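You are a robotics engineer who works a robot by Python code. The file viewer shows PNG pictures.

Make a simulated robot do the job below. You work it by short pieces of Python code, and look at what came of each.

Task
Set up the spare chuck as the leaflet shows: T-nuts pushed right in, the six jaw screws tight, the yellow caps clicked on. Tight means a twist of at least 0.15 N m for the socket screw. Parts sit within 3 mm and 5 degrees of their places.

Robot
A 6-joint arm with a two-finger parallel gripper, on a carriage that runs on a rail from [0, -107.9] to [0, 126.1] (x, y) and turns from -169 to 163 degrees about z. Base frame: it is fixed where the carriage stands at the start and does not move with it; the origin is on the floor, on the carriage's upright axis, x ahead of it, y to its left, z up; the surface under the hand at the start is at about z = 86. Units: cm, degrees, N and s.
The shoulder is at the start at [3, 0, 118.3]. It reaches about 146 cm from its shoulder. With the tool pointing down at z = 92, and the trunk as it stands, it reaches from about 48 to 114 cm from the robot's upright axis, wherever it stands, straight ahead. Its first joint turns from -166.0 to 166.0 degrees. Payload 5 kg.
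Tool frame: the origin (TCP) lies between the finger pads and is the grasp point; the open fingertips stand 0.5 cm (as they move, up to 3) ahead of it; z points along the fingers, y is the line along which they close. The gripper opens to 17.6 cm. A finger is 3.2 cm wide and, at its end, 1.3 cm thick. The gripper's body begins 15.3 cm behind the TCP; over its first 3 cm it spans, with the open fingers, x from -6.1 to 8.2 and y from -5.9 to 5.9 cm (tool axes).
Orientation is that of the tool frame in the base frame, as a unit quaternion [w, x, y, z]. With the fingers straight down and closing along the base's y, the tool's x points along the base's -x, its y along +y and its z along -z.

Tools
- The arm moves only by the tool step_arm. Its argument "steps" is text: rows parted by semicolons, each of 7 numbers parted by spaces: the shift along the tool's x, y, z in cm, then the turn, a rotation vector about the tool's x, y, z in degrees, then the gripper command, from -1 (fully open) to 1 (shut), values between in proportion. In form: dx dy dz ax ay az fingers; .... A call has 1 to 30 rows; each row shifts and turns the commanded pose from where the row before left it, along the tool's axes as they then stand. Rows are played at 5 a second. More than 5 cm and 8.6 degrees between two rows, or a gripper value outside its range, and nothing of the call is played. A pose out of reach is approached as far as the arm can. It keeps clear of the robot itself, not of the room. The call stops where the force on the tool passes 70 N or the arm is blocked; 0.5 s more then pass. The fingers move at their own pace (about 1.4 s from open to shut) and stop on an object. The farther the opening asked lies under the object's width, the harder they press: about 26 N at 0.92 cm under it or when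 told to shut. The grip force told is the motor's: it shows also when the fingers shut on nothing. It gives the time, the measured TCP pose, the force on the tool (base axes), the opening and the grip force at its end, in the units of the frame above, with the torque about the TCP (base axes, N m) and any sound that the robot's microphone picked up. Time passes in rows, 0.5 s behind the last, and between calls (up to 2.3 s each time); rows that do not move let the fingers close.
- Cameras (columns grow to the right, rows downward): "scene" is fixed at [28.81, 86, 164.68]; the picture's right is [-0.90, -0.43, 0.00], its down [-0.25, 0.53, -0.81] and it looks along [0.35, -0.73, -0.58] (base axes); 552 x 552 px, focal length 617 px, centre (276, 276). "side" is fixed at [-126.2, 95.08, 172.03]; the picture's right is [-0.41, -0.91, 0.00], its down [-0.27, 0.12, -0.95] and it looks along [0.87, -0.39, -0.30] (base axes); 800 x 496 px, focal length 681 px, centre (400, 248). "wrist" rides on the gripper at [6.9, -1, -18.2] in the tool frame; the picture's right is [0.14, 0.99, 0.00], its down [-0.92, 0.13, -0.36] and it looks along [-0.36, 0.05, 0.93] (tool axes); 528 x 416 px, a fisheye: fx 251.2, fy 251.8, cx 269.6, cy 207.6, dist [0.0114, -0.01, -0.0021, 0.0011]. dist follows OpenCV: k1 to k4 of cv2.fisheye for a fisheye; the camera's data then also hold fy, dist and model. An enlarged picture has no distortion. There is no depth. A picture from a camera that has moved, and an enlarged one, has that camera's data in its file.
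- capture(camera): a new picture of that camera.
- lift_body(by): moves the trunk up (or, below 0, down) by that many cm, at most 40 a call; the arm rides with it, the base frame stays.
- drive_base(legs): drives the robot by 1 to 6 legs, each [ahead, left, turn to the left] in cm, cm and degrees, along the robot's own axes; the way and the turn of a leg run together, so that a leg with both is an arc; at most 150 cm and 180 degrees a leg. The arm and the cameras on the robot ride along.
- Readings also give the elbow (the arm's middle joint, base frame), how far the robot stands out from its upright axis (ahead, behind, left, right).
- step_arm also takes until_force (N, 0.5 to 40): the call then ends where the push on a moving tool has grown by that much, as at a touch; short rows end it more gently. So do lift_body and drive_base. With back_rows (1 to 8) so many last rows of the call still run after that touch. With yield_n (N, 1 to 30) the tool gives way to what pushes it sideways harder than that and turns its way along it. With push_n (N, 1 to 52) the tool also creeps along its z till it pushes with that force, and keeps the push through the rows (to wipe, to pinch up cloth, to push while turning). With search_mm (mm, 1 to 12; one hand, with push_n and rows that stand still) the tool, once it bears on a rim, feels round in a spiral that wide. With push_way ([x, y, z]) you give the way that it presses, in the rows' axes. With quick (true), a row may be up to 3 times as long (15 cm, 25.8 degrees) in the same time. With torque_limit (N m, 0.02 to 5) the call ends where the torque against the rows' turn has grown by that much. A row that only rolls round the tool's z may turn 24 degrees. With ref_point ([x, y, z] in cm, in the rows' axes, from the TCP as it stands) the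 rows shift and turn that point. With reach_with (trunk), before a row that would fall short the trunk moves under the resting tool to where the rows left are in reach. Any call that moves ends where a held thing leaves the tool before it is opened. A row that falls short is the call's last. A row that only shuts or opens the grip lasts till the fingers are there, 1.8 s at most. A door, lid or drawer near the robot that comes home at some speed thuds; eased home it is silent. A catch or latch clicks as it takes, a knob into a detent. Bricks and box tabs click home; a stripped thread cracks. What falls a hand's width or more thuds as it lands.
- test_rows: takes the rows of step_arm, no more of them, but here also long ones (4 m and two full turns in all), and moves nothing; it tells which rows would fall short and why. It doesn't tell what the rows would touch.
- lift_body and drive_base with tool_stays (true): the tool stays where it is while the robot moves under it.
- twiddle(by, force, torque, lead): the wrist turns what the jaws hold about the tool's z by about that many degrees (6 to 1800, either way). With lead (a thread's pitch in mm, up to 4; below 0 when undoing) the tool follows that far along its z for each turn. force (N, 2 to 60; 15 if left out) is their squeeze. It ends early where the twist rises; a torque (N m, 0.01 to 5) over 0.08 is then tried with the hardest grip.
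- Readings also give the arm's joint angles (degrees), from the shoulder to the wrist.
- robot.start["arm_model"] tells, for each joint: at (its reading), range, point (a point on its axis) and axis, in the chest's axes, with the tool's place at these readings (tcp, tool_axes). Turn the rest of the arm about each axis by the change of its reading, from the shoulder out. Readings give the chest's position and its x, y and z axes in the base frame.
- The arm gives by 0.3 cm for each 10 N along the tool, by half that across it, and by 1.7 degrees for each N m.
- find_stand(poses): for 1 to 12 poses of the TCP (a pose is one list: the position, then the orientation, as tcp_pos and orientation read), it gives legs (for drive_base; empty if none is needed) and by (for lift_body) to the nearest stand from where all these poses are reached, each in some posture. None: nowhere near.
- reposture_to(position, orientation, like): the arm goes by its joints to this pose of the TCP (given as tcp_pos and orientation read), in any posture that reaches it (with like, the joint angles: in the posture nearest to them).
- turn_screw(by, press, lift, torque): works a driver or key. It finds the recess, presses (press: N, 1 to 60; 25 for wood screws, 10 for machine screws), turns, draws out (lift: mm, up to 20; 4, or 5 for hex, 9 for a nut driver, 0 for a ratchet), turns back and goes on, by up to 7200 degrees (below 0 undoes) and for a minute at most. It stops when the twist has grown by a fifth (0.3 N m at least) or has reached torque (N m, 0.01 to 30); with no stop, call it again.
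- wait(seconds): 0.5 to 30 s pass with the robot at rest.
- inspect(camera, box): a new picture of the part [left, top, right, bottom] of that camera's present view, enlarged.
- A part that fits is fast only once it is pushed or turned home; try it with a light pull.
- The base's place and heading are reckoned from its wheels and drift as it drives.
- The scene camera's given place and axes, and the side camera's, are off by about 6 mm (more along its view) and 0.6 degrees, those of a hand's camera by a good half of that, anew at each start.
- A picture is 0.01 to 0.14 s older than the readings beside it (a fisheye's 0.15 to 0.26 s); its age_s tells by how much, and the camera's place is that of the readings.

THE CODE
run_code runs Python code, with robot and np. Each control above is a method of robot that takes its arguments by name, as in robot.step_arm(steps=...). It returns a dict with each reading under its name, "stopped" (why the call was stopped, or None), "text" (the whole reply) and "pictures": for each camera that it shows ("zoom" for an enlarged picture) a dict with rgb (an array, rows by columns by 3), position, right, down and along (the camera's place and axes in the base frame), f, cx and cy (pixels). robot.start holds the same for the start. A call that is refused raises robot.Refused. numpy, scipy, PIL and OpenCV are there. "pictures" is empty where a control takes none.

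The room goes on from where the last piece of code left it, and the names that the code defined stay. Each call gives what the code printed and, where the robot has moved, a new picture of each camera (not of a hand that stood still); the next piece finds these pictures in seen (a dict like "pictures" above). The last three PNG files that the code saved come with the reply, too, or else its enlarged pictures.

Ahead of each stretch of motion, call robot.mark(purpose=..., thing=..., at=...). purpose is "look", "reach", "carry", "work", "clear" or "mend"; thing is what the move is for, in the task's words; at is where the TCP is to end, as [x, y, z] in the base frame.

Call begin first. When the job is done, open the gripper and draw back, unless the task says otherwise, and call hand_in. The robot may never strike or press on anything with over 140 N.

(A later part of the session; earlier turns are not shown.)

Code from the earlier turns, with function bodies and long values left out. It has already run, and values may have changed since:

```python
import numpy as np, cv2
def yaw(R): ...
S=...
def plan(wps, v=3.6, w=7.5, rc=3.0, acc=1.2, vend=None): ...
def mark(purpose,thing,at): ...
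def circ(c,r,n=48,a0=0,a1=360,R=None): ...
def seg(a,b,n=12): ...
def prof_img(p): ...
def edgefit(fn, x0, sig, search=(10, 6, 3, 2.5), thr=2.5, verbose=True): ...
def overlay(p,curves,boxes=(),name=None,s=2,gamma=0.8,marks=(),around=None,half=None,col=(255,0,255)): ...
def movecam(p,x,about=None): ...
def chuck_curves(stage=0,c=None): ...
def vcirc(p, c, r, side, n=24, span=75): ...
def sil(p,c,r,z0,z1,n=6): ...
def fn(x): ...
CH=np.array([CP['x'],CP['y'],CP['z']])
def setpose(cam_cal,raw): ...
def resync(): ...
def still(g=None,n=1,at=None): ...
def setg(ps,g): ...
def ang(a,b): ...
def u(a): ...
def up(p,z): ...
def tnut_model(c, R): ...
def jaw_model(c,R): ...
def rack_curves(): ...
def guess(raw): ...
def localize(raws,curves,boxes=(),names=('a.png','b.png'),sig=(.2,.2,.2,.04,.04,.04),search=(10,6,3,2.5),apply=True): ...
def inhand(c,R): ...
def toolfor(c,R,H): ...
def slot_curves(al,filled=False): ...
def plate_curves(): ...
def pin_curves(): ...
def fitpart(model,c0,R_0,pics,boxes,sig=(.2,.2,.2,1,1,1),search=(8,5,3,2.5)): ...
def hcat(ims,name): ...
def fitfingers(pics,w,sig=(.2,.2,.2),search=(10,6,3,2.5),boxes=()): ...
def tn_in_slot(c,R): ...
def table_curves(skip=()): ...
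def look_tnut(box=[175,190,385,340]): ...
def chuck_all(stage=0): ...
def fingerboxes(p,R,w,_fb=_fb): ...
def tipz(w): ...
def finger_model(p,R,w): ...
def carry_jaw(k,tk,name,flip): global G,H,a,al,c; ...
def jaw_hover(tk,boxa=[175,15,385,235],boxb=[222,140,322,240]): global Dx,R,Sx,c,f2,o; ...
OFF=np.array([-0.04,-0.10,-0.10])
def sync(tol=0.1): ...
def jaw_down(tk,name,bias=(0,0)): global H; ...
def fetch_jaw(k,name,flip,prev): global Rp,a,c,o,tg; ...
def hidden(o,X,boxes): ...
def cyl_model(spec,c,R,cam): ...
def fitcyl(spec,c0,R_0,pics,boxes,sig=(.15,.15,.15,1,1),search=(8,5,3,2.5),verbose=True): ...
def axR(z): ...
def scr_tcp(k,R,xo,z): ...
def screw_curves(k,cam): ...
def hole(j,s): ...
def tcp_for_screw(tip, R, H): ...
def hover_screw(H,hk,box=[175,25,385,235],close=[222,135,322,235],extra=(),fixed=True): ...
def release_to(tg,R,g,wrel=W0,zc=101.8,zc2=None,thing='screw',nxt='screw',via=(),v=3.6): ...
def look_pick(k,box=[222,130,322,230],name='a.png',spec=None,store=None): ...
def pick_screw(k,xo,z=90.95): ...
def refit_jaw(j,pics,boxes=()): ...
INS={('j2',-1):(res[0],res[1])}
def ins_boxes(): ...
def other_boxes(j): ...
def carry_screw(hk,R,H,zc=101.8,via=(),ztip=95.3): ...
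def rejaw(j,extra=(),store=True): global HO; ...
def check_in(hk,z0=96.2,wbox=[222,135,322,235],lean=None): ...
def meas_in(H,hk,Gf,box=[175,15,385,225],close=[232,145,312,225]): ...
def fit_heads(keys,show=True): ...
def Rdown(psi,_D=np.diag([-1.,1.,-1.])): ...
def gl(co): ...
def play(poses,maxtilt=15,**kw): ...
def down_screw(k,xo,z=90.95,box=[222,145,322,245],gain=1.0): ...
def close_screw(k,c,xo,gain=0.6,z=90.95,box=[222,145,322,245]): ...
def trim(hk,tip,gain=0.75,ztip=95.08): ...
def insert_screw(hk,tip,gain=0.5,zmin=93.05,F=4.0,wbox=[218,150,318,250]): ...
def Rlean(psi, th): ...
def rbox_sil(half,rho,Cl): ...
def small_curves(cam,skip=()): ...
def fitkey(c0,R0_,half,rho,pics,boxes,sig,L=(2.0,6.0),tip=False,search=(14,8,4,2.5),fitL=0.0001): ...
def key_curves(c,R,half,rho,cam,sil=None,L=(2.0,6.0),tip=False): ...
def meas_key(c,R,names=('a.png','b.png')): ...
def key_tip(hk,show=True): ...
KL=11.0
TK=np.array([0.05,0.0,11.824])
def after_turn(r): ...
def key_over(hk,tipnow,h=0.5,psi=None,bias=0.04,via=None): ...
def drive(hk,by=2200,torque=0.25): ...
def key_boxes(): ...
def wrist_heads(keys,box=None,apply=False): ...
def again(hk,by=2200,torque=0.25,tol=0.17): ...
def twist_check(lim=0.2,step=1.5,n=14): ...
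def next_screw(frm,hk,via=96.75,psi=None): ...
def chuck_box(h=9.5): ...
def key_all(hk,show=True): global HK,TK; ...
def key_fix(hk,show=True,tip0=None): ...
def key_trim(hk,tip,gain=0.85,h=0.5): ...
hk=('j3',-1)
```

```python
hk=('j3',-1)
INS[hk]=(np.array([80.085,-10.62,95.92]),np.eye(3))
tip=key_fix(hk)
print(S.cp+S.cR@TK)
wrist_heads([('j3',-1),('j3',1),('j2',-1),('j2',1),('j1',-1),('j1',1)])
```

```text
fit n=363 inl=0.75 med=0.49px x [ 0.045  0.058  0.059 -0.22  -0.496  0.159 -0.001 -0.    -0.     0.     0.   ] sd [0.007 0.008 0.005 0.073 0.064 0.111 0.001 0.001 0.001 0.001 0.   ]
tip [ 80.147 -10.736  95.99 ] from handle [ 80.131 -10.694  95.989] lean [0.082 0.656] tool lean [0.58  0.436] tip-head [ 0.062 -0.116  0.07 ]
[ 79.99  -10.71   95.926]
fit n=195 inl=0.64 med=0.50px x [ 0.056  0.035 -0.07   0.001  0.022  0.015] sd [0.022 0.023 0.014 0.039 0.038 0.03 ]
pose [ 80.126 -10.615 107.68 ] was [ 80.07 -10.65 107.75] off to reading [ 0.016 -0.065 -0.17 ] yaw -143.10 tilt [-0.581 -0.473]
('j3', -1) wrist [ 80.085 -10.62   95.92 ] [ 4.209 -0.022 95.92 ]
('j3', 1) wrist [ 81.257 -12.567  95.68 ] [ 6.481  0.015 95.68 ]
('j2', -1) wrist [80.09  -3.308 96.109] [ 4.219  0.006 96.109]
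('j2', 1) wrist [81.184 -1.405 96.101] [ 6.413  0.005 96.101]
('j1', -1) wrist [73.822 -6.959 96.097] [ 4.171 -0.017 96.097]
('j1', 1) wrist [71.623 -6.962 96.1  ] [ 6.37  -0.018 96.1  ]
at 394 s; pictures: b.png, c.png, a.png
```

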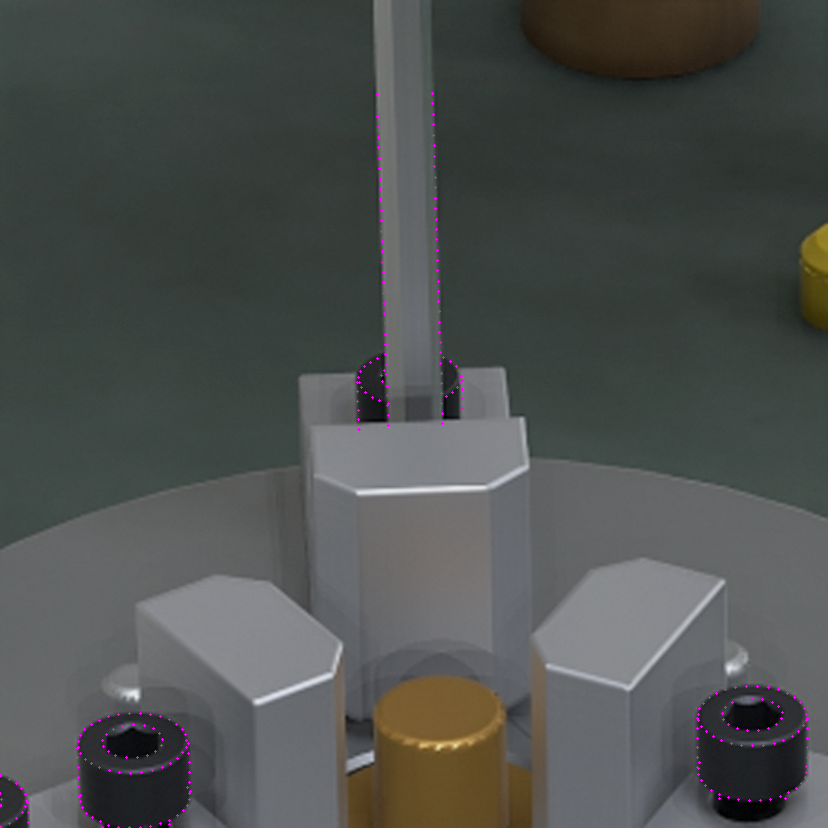

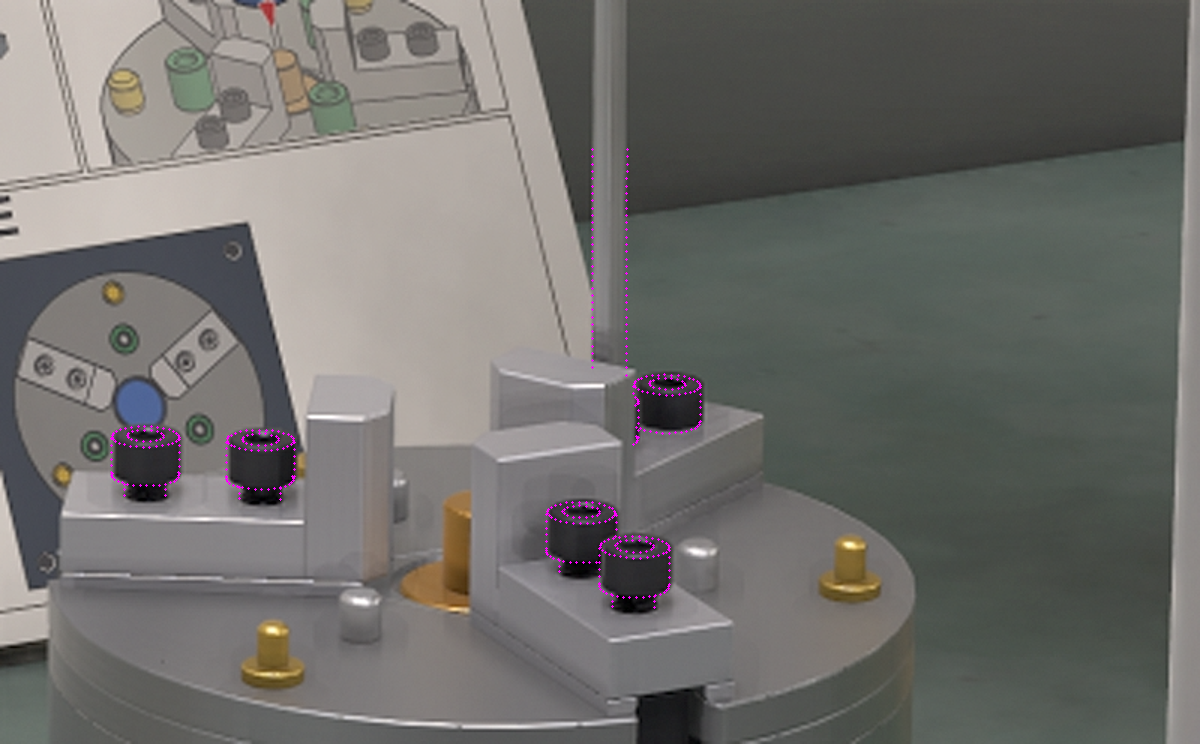

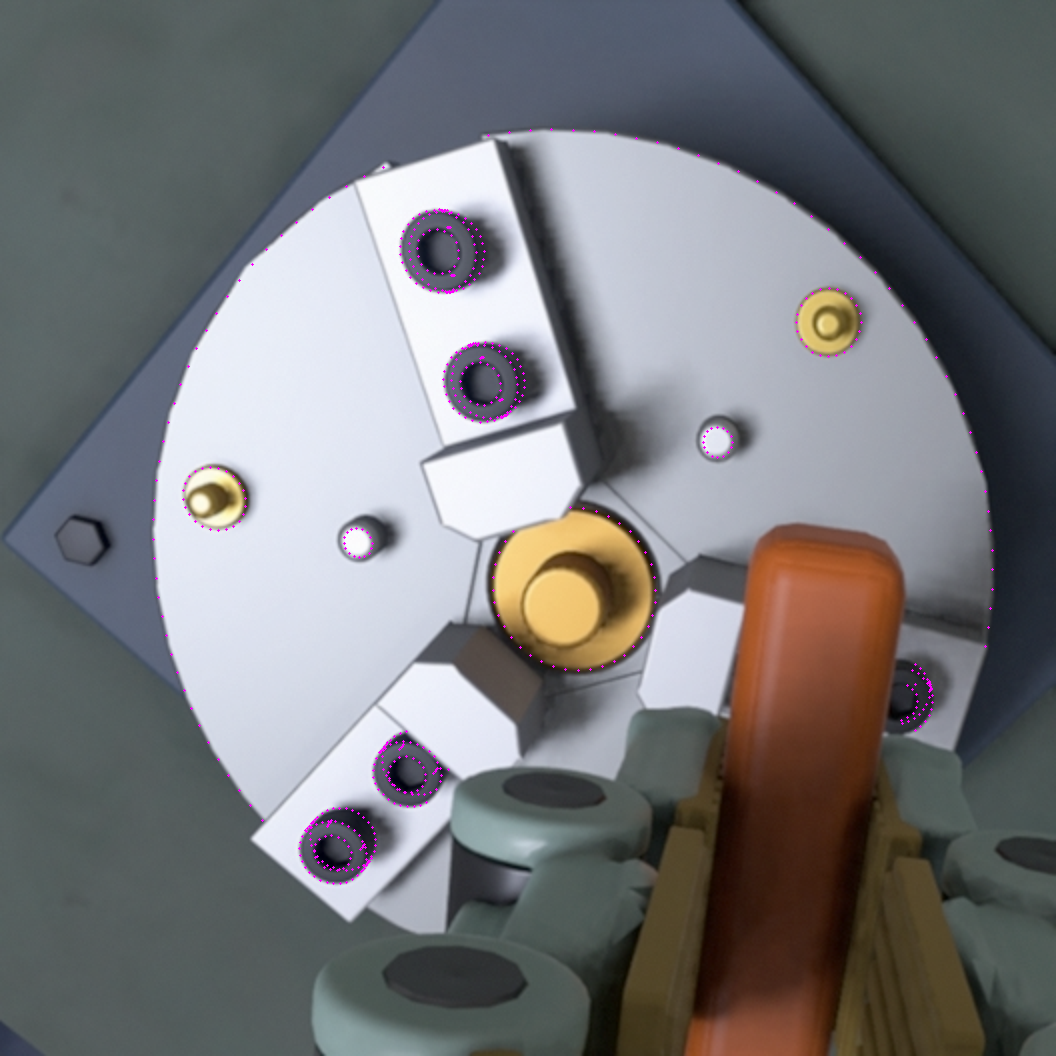

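```python
INS[hk]=(np.array([80.11,-10.67,95.92]),np.eye(3))
def again2(hk,tip=None,psi=None,tol=0.17,bias=0.03):
    if tip is None: tip=key_fix(hk,show=False)
    key_over(hk,tip,psi=psi,bias=bias)
    tip=key_fix(hk,show=True); d=tip-INS[hk][0]
    if not(np.linalg.norm(d[:2])<tol and 0.28<d[2]<1.0): print('NOT ALIGNED',d); return None,tip
    return drive(hk),tip
r,tip=again2(hk,tip=np.array([80.14,-10.715,95.99]))
```

```text
t=394.9 p [ 79.99 -10.51 108.17] yaw -143.02 tilt 0.41 F [0.7, -0.8, -1.3] M [0.07, 0.02, 0.05] w 1.76 gf 25.6 q7 135.2 | stop: None | mean force: [-0.08, 0.0, -0.53] joints allow a turn about the tool's z of: [30.0, -300.0]
fit n=366 inl=0.76 med=0.49px x [-0.005  0.106 -0.066 -0.21  -0.182  0.105 -0.001 -0.    -0.001  0.001  0.   ] sd [0.007 0.007 0.005 0.071 0.063 0.113 0.001 0.001 0.001 0.001 0.   ]
tip [ 80.128 -10.594  96.359] from handle [ 80.125 -10.578  96.358] lean [-0.182  0.209] tool lean [ 0.399 -0.108] tip-head [0.018 0.076 0.439]
t=444.5 p [ 80.15 -10.58 107.72] yaw -148.20 tilt 1.06 F [0.0, 0.3, -0.6] M [0.03, 0.0, -0.01] w 1.76 gf 25.3 q7 141.3 | stop: None | turned: 673.0
clock: 444.5
tcp_pos: [80.15, -10.58, 107.72]
wrist_force: [0.0, 0.3, -0.6]
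moment: [0.03, 0.0, -0.01]
width: 1.76
grasp_force: 25.3
joint angles: [7.5, 34.5, 0.0, 97.8, -0.9, 48.6, 141.3]
turned: 673.0 
wall 59.525142431259155
at 444 s; pictures: scene, wrist, side, b.png, c.png
```

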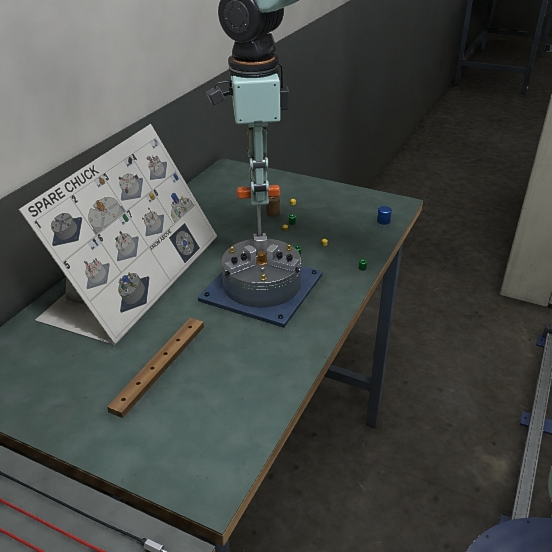

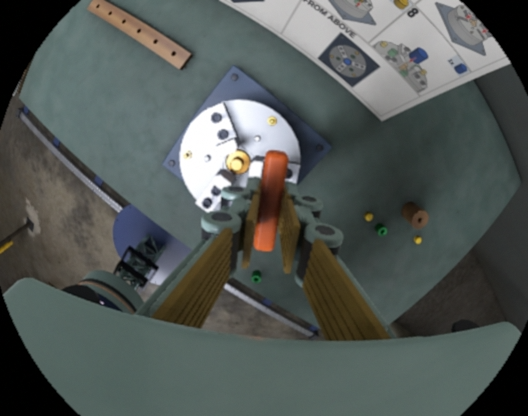

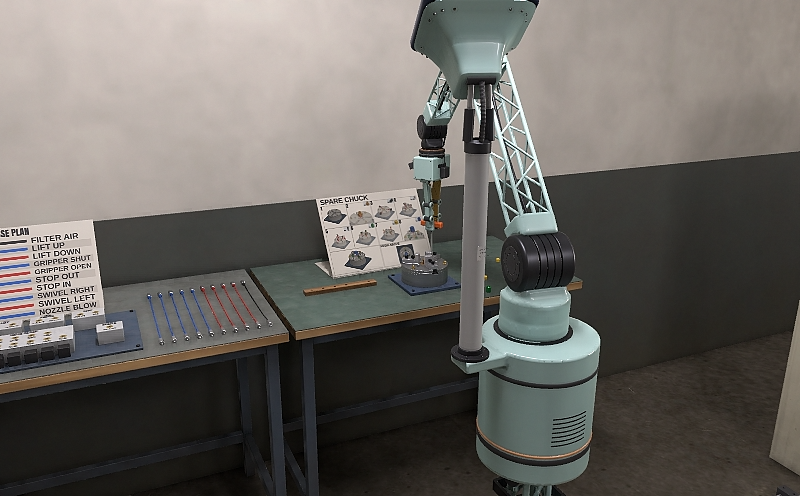

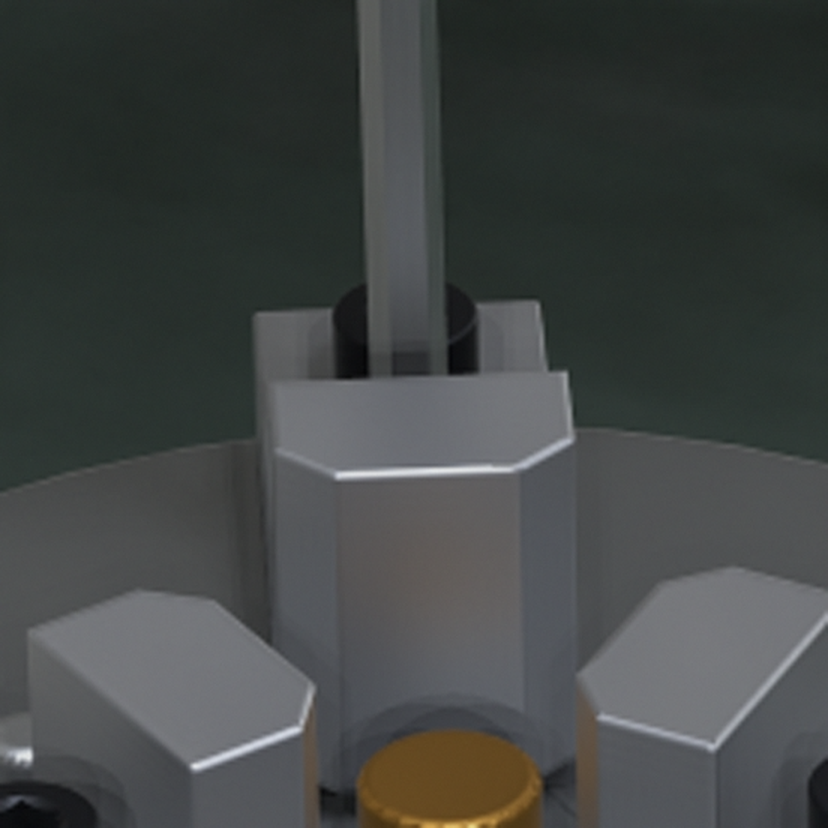

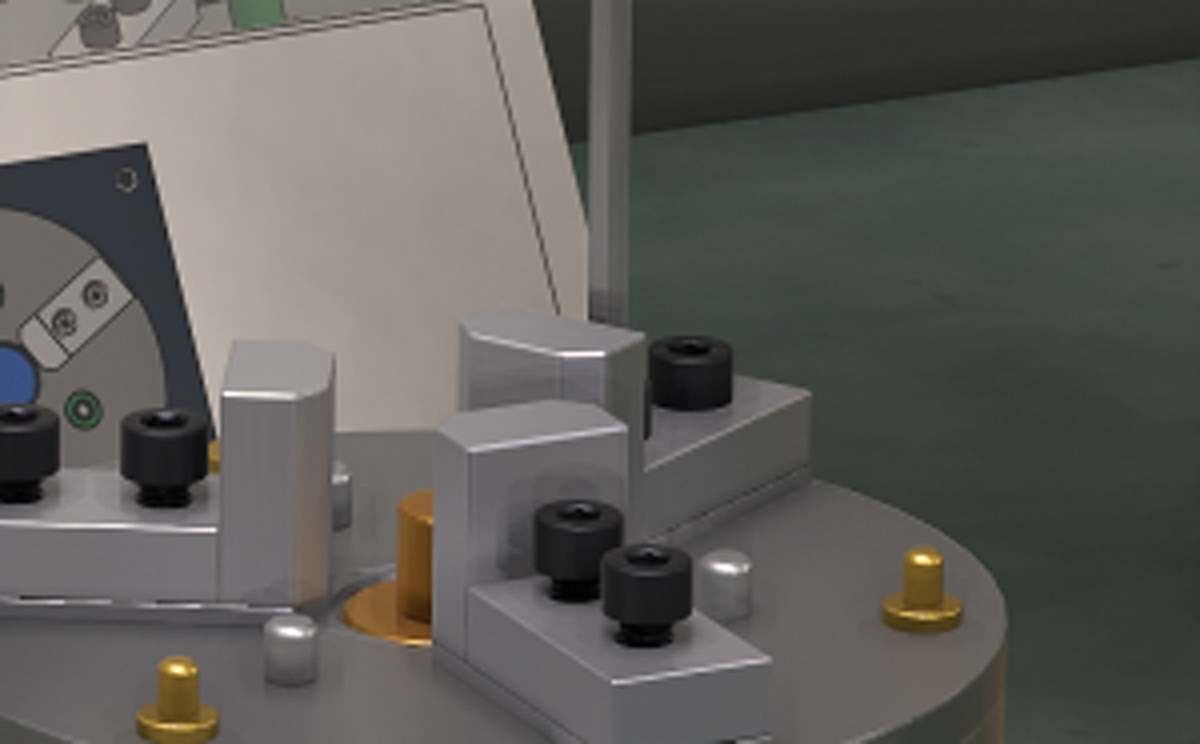

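```python
INS[hk]=(np.array([80.11,-10.67,95.72]),np.eye(3))
r,tip=again2(hk)
```

```text
fit n=368 inl=0.70 med=0.51px x [ 0.091  0.062  0.038 -0.007 -0.737  0.163 -0.001 -0.    -0.     0.     0.   ] sd [0.008 0.009 0.006 0.089 0.07  0.116 0.001 0.001 0.001 0.001 0.   ]
tip [ 80.186 -10.697  95.837] from handle [ 80.194 -10.697  95.837] lean [0.19  0.511] tool lean [0.929 0.503] tip-head [ 0.076 -0.027  0.117]
t=445.2 p [ 79.82 -10.98 107.98] yaw -148.09 tilt 0.16 F [0.4, -0.8, -0.7] M [0.01, 0.04, 0.0] w 1.76 gf 25.6 q7 140.4 | stop: None | mean force: [-0.09, -0.04, -0.53] joints allow a turn about the tool's z of: [30.0, -310.0]
fit n=361 inl=0.67 med=0.51px x [-0.206 -0.138 -0.028  0.076 -0.706  0.106 -0.001 -0.    -0.     0.    -0.   ] sd [0.008 0.008 0.006 0.084 0.07  0.115 0.001 0.001 0.001 0.001 0.   ]
tip [ 80.027 -10.803  96.196] from handle [ 80.024 -10.767  96.196] lean [-0.706 -0.077] tool lean [0.079 0.142] tip-head [-0.083 -0.133  0.476]
t=465.3 p [ 80.14 -10.59 107.06] yaw -17.49 tilt 1.49 F [0.1, -0.7, 0.0] M [0.05, 0.0, 0.01] w 1.76 gf 26.1 q7 9.9 | stop: the twist has grown | turned: 95.0 stopped: the twist has grown
clock: 465.3
tcp_pos: [80.14, -10.59, 107.06]
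wrist_force: [0.1, -0.7, 0.0]
moment: [0.05, 0.0, 0.01]
width: 1.76
grasp_force: 26.1
joint angles: [7.8, 34.0, 0.0, 99.9, -0.3, 44.7, 9.9]
turned: 95.0
stopped: the twist has grown 
wall 24.54823398590088
at 465 s; pictures: scene, wrist, side, b.png, c.png
```

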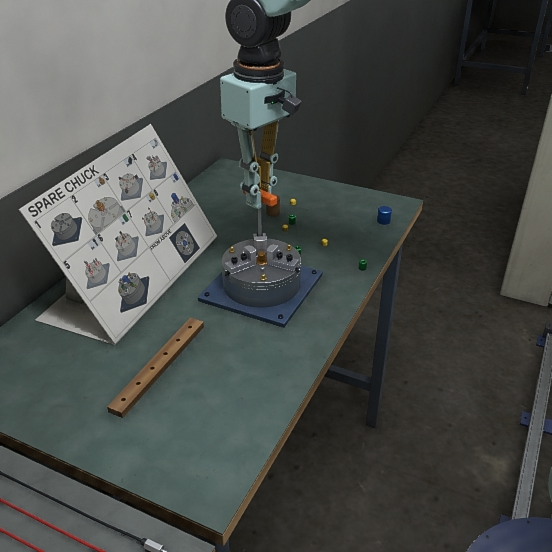

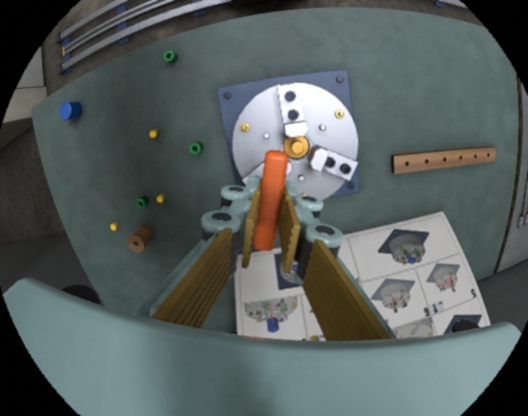

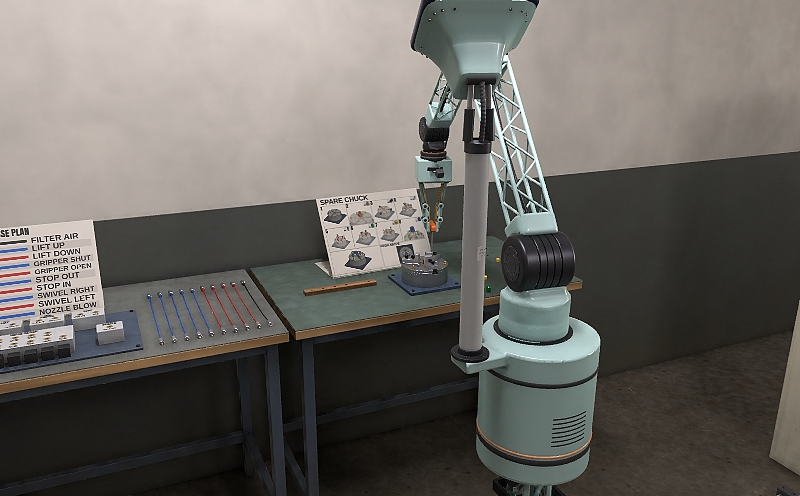

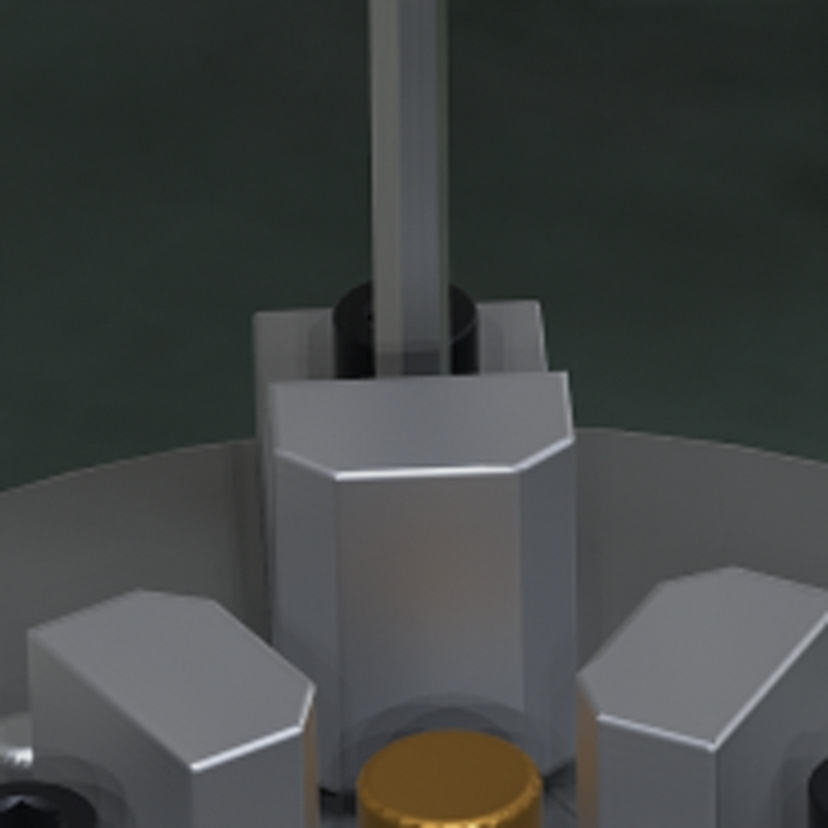

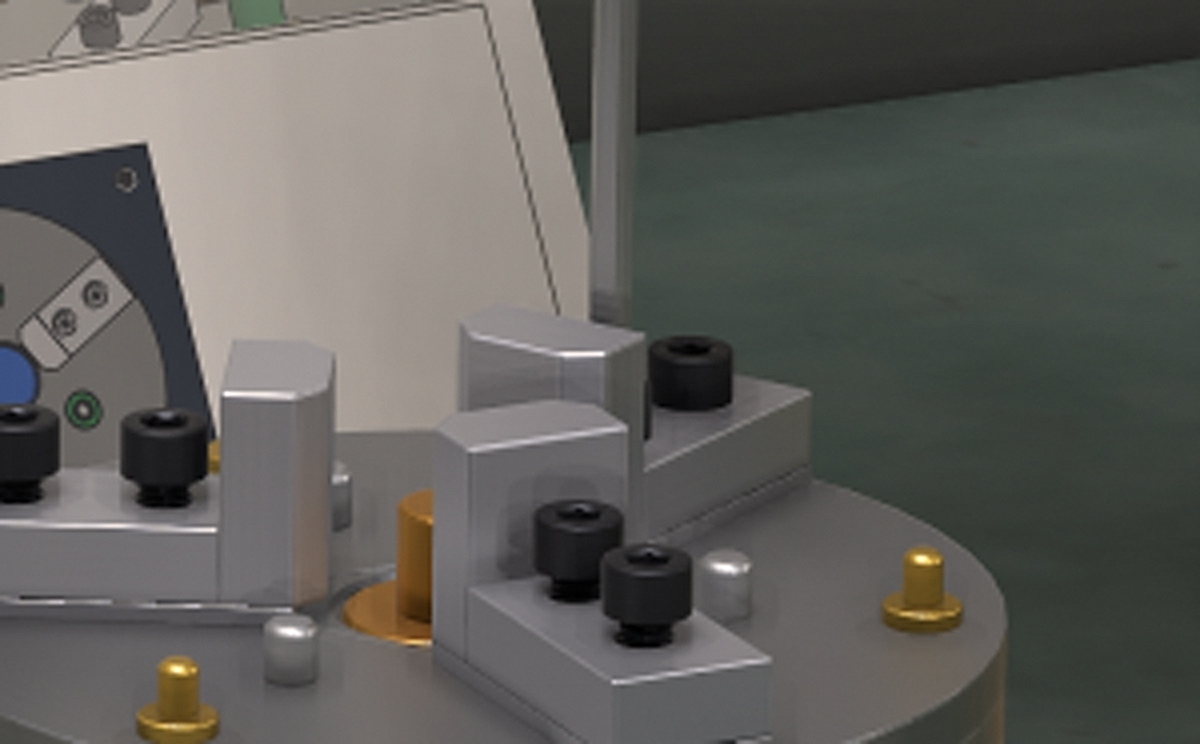

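```python
INS[hk]=(np.array([80.11,-10.67,95.68]),np.eye(3))
r=twist_check()
fit_heads([('j2',-1),('j2',1),('j1',-1),('j1',1)],show=False)
```

```text
t=466.2 p [ 80.18 -10.61 107.06] yaw -19.34 tilt 1.38 F [0.2, 0.9, -0.4] M [-0.02, -0.09, 0.05] w 1.76 gf 25.4 q7 11.7 | stop: stopped in row 3: the torque grew by the amount asked; the commanded pose is now the measured one | joints allow a turn about the tool's z of: [160.0, -180.0] stopped in row 3: the torque grew by the amount asked; the commanded pose is now the measured one
turned 1.799999999999999 moment [-0.02, -0.09, 0.05] stopped in row 3: the torque grew by the amount asked; the commanded pose is now the measured one
('j2', -1) [80.05  -3.275 96.109] [ 4.226  0.057 96.109]
('j2', 1) [81.155 -1.392 96.09 ] [ 6.41   0.037 96.09 ]
('j1', -1) [73.772 -6.952 96.082] [ 4.221 -0.024 96.082]
('j1', 1) [71.562 -6.931 96.102] [ 6.431 -0.05  96.102]
at 466 s; pictures: scene, wrist, side, 625_zoom.png, 626_zoom.png, 627_zoom.png
```

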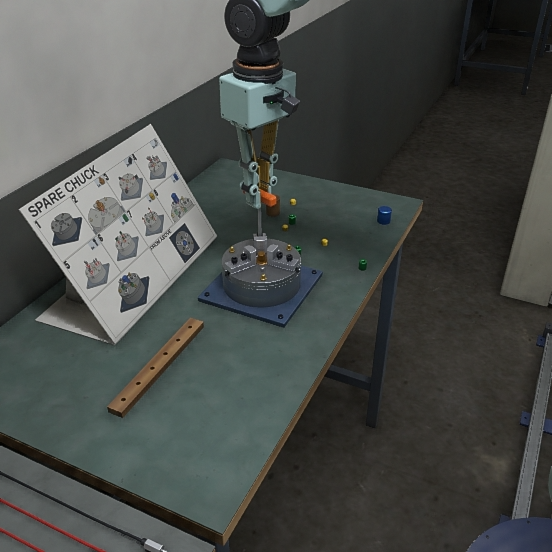

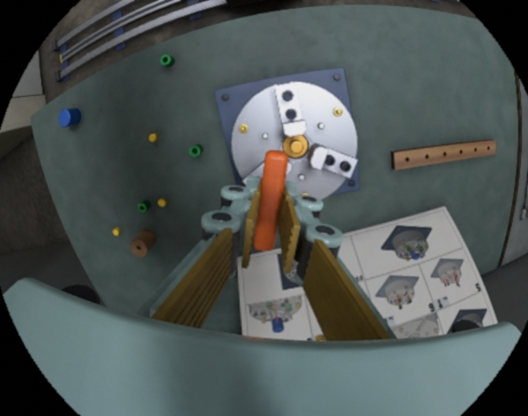

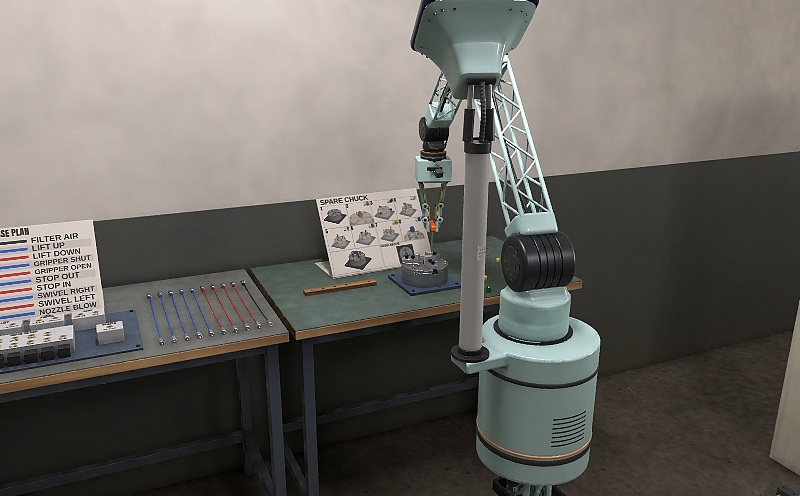

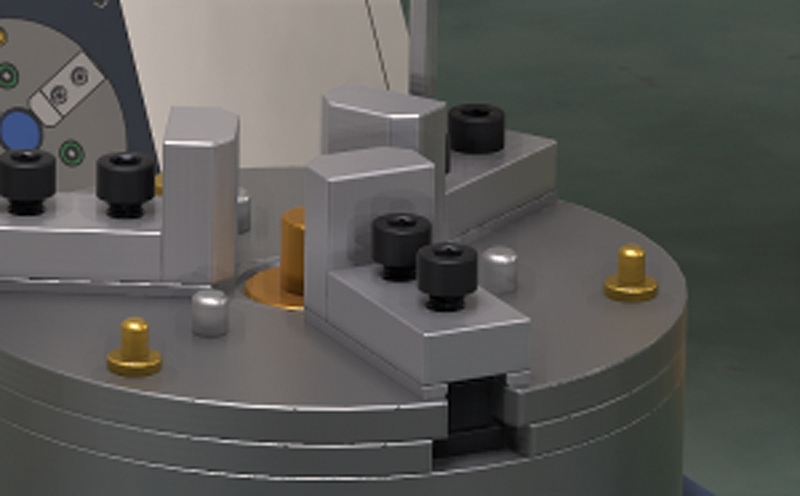

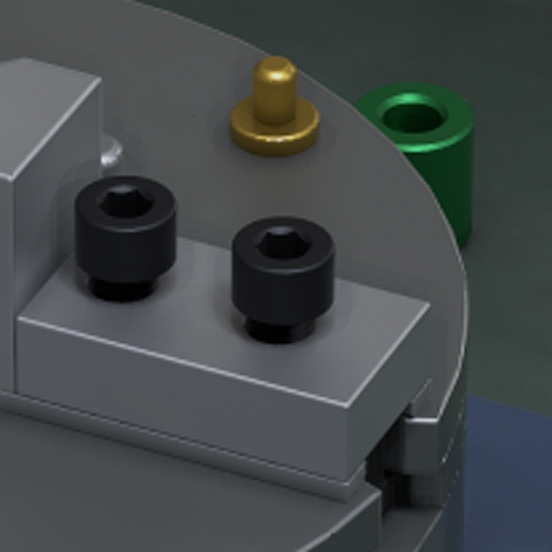

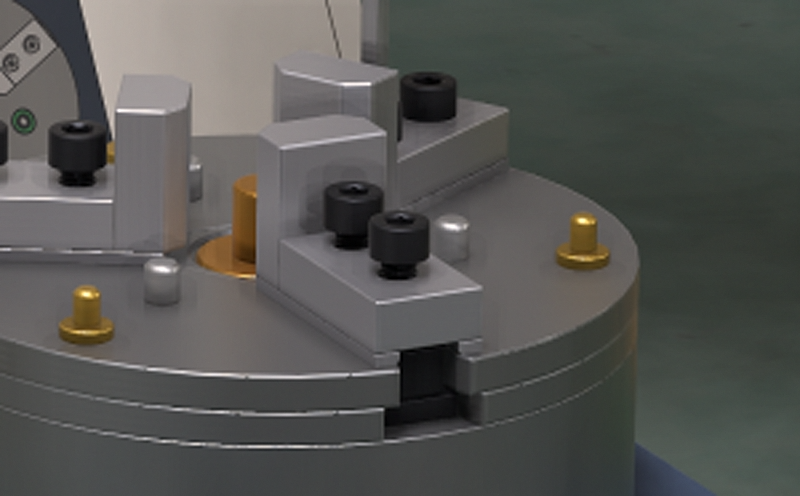

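```python
def next2(frm,hk,via=96.75,psi=None,h=0.6):
    t=S.cp+S.cR@TK; print('tip est',t,'head',INS[frm][0])
    tipnow=up(INS[frm][0][:2],t[2]); S.cp=S.cp+(tipnow-t)
    R=Rdown(yaw(S.cR) if psi is None else psi)
    c=INS[hk][0]; out=(up(c[:2],0)-up(CH,0)); out/=np.linalg.norm(out)
    tg=c+np.array([0,0,h])+(0.03*out if hk[1]<0 else 0)-R@TK
    mark('reach','jaw screw',tg)
    p1=S.cp-S.cR[:,2]*(via-t[2])
    wps=[(p1,None,None)]
    if via-(c[2]+h)>0.3: wps+=[(up(tg[:2],p1[2]),R,None)]
    poses=plan(wps+[(tg,R,None)],rc=0.6,v=2.5)
    print([tuple((q[0]+q[1]@TK).round(2).tolist()) for q in poses])
    return poses
poses=next2(('j3',-1),('j2',-1),via=97.9,h=0.9)
```

```text
tip est [ 80.369 -10.764  95.138] head [ 80.11 -10.67  95.68]
[(80.09, -10.67, 95.83), (80.06, -10.64, 97.49), (80.05, -8.96, 97.9), (80.06, -6.86, 97.9), (80.06, -4.76, 97.9), (80.06, -3.31, 97.64), (80.06, -3.25, 97.01)]
at 466 s; pictures: none, as the robot has not moved
```

```python
S.cp=S.p+OFF
poses=next2(('j3',-1),('j2',-1),via=98.2,h=0.7)
poses=poses[:1]+[((poses[0][0]+poses[1][0])/2,poses[0][1],1.0)]+poses[1:]
r=play(poses+still(n=2,at=poses[-1]))
hk=('j2',-1)
tip=key_fix(hk)
```

```text
tip est [ 80.369 -10.764  95.138] head [ 80.11 -10.67  95.68]
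[(80.09, -10.67, 95.88), (80.05, -10.65, 97.68), (80.04, -8.93, 98.2), (80.05, -6.68, 98.2), (80.06, -4.43, 98.2), (80.06, -3.25, 97.55), (80.06, -3.25, 96.81)]
t=468.3 p [ 80.42  -3.49 108.62] yaw -19.34 tilt 0.16 F [-0.2, 1.3, -1.2] M [-0.03, 0.01, 0.01] w 1.76 gf 25.9 q7 16.9 | stop: None | mean force: [0.36, -0.3, -0.82] joints allow a turn about the tool's z of: [150.0, -190.0]
fit n=339 inl=0.87 med=0.28px x [ 0.135 -0.222  0.097  0.585  1.082  0.024  0.    -0.    -0.001  0.     0.   ] sd [0.006 0.006 0.006 0.056 0.047 0.075 0.001 0.001 0.001 0.001 0.   ]
tip [80.002 -3.37  96.959] from handle [79.992 -3.359 96.912] lean [ 1.082 -0.584] tool lean [ 0.094 -0.132] tip-head [-0.048 -0.095  0.85 ]
at 468 s; pictures: scene, wrist, side, b.png, c.png
```

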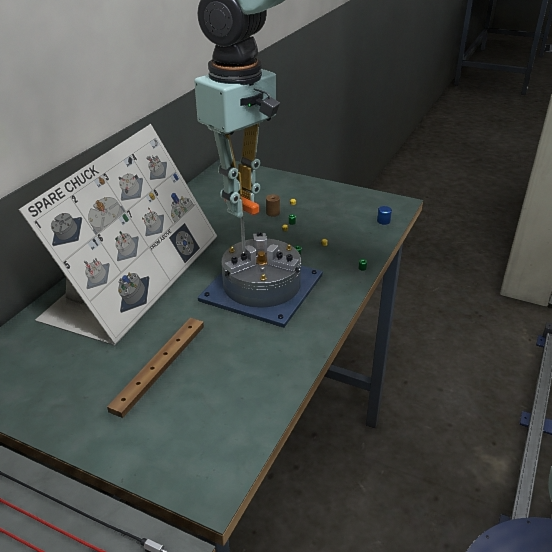

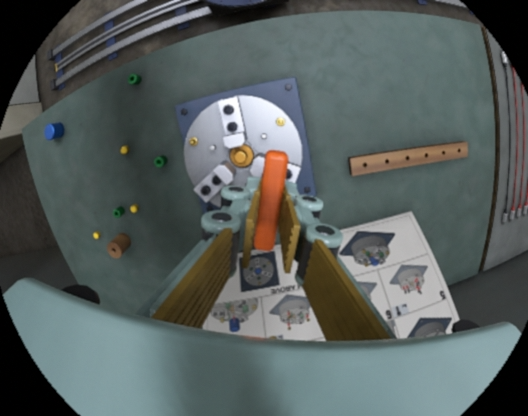

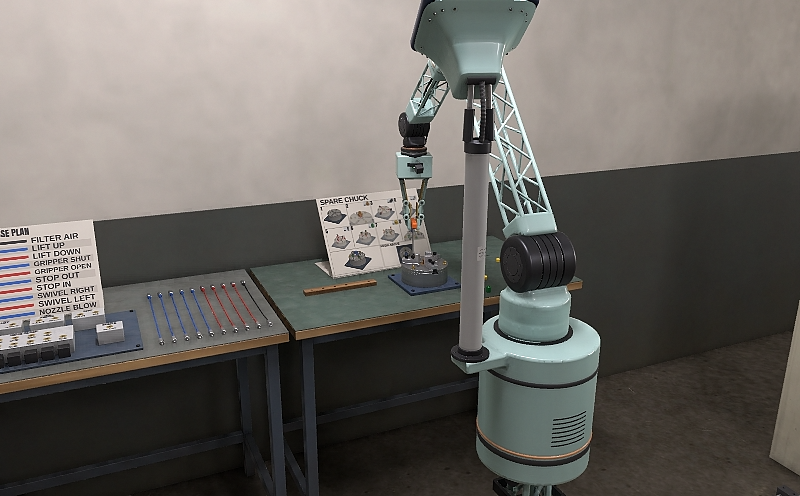

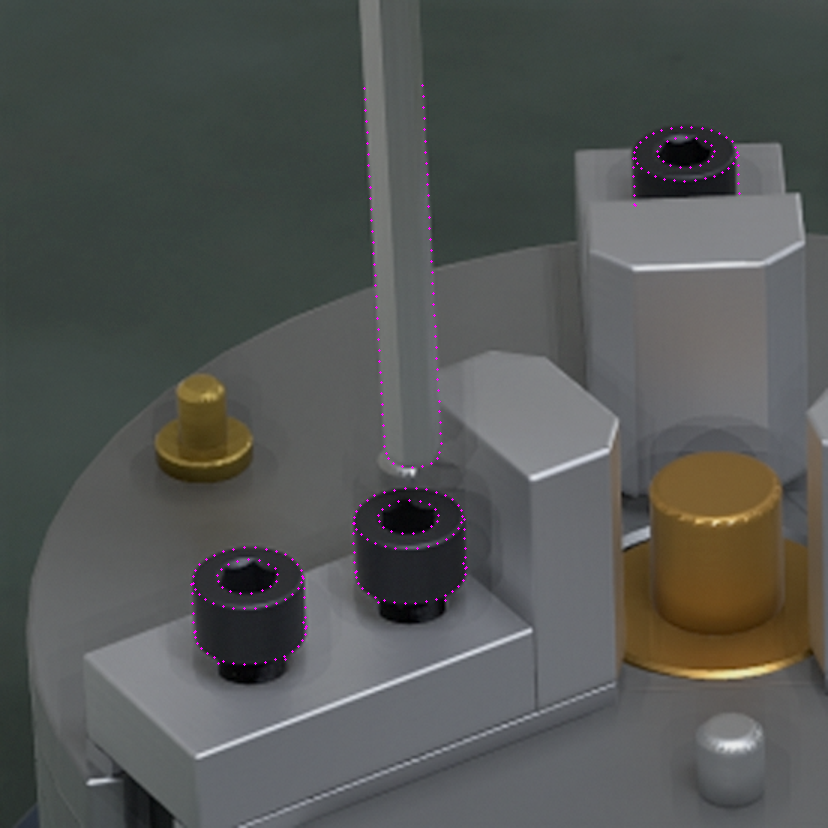

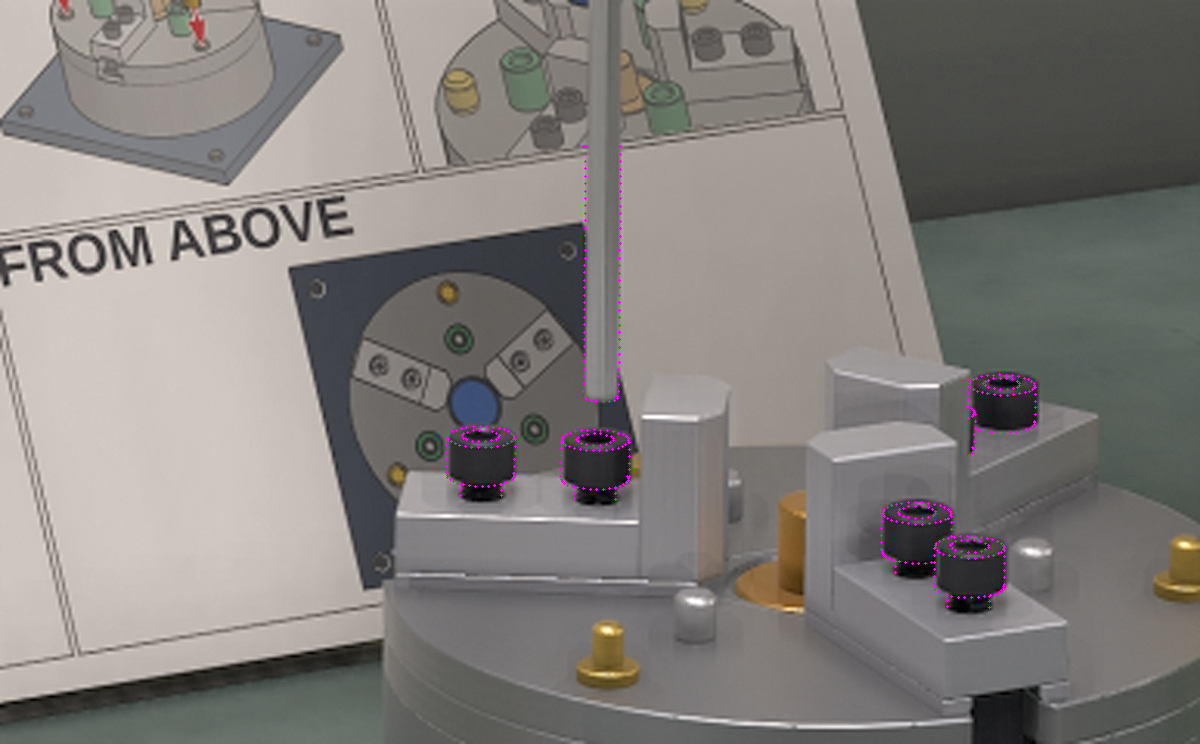

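```python
r=drive(hk)
fit_heads([hk,('j2',1)],show=False)
tip=key_fix(hk)
```

```text
t=525.5 p [ 80.11  -2.99 107.78] yaw -136.20 tilt 1.95 F [0.4, 0.4, -0.3] M [0.06, -0.01, 0.03] w 1.76 gf 25.4 q7 135.9 | stop: None | turned: 634.0
clock: 525.5
tcp_pos: [80.11, -2.99, 107.78]
wrist_force: [0.4, 0.4, -0.3]
moment: [0.06, -0.01, 0.03]
width: 1.76
grasp_force: 25.4
joint angles: [1.6, 34.1, 0.0, 98.4, -2.1, 48.8, 135.9]
turned: 634.0 
wall 61.61595129966736
('j2', -1) [80.064 -3.286 95.854] [ 4.224  0.039 95.854]
('j2', 1) [81.15  -1.366 96.101] [ 6.431  0.055 96.101]
fit n=360 inl=0.86 med=0.26px x [ 0.018  0.012  0.152  0.402 -0.899  0.04  -0.001 -0.001 -0.001  0.001 -0.   ] sd [0.007 0.007 0.005 0.062 0.063 0.095 0.001 0.001 0.001 0.001 0.   ]
tip [80.045 -3.275 96.029] from handle [80.039 -3.274 96.013] lean [0.353 1.09 ] tool lean [1.252 1.491] tip-head [-0.02   0.012  0.174]
at 526 s; pictures: scene, wrist, side, b.png, c.png
```

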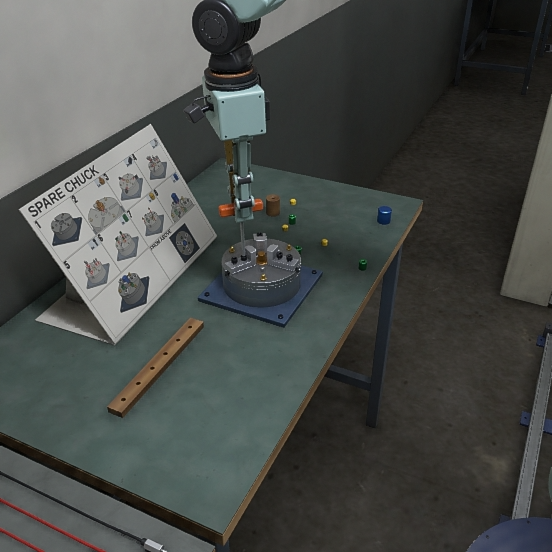

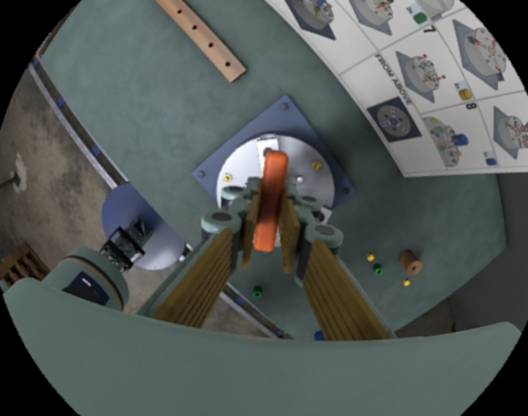

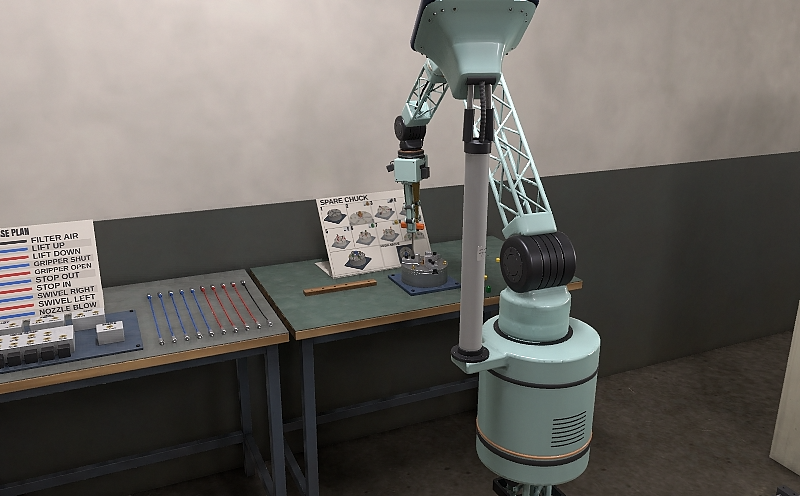

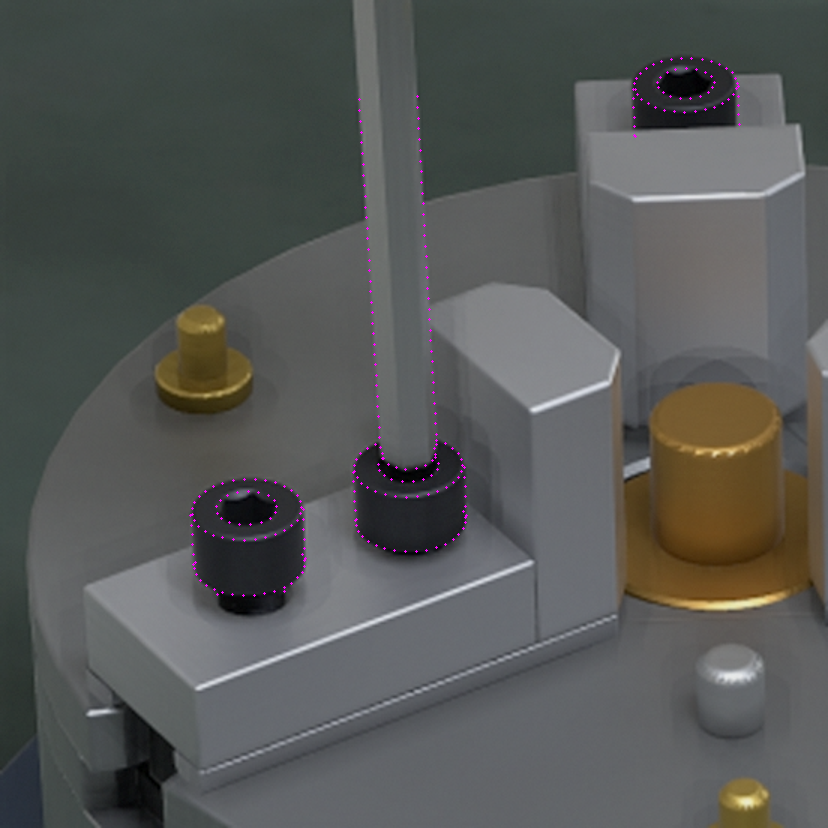

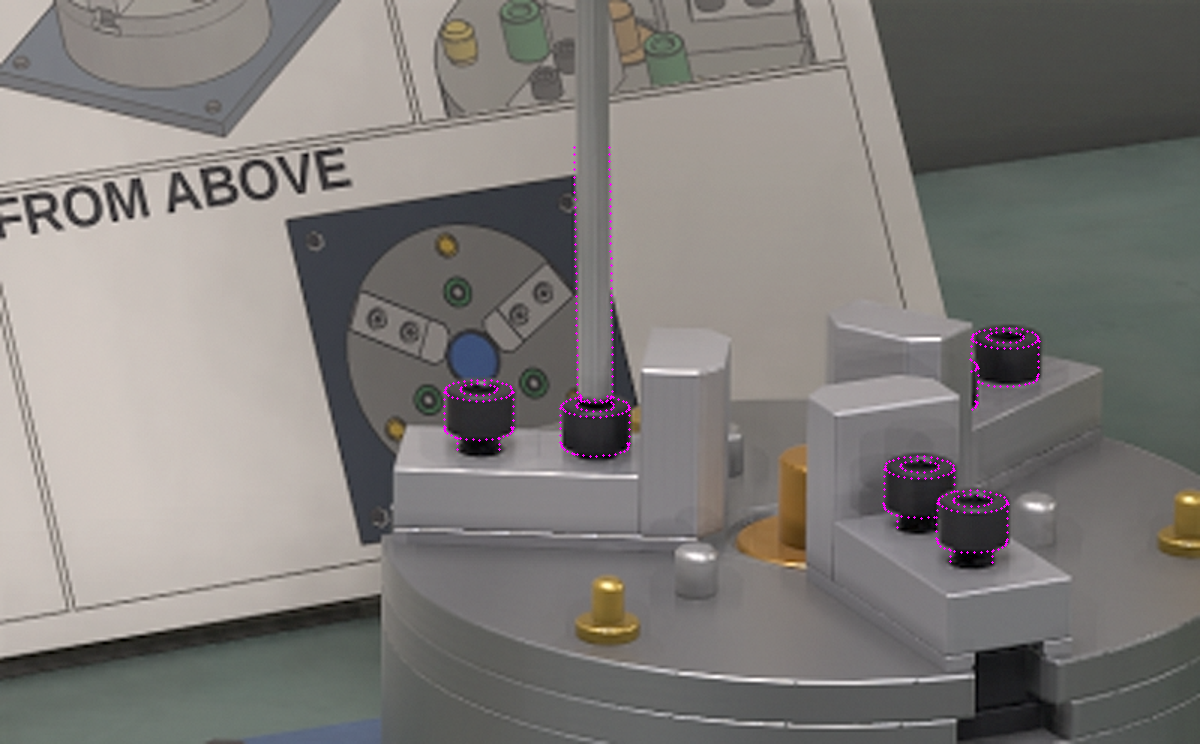

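```python
from scipy.spatial.transform import Rotation as _Rot
# key's pose in the hand as now measured
zk=np.array([-np.radians(0.9),-np.radians(0.2),-1.0]); zk/=np.linalg.norm(zk)
xk=np.array([1.0,0,0]); xk-=zk*(xk@zk); xk/=np.linalg.norm(xk)
HK=(np.array([0.03,0.0,0.73]),np.column_stack([xk,np.cross(zk,xk),zk])); TK=HK[0]-KL*zk
print(TK, S.cp+S.cR@TK, tip)
r,tip=again2(hk,tip=tip,bias=0.0)
fit_heads([hk],show=False)
tip=key_fix(hk)
```

```text
[ 0.203  0.038 11.729] [79.986 -3.283 95.951] [80.045 -3.275 96.029]
t=526.4 p [ 79.8  -3.5 108.1] yaw -136.21 tilt 0.34 F [1.0, 0.3, -0.4] M [-0.02, 0.03, -0.02] w 1.76 gf 25.5 q7 133.1 | stop: None | mean force: [-0.01, -0.27, -0.39] joints allow a turn about the tool's z of: [40.0, -300.0]
fit n=353 inl=0.84 med=0.26px x [-0.041  0.001  0.011  0.44   0.037  0.213 -0.001 -0.    -0.001  0.001 -0.   ] sd [0.007 0.007 0.005 0.063 0.06  0.102 0.001 0.001 0.001 0.001 0.   ]
tip [80.012 -3.192 96.399] from handle [80.015 -3.2   96.366] lean [-0.749 -0.921] tool lean [ 0.128 -0.319] tip-head [-0.052  0.094  0.544]
t=576.1 p [ 80.15  -3.24 107.49] yaw -136.57 tilt 2.25 F [-0.6, -0.3, -0.4] M [0.02, 0.05, -0.01] w 1.76 gf 25.3 q7 136.0 | stop: None | turned: 664.0
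clock: 576.1
tcp_pos: [80.15, -3.24, 107.49]
wrist_force: [-0.6, -0.3, -0.4]
moment: [0.02, 0.05, -0.01]
width: 1.76
grasp_force: 25.3
joint angles: [1.8, 34.4, 0.0, 98.2, -1.9, 49.1, 136.0]
turned: 664.0 
wall 63.02834725379944
('j2', -1) [80.051 -3.281 95.67 ] [ 4.222  0.053 95.67 ]
fit n=365 inl=0.81 med=0.25px x [ 0.009  0.125  0.078  0.078 -0.699  0.246 -0.001 -0.    -0.001  0.001 -0.   ] sd [0.007 0.007 0.005 0.063 0.062 0.095 0.001 0.001 0.001 0.001 0.   ]
tip [80.051 -3.343 95.767] from handle [80.057 -3.363 95.739] lean [0.317 0.789] tool lean [1.81  1.337] tip-head [ 0.    -0.062  0.097]
at 576 s; pictures: scene, wrist, side, b.png, c.png
```

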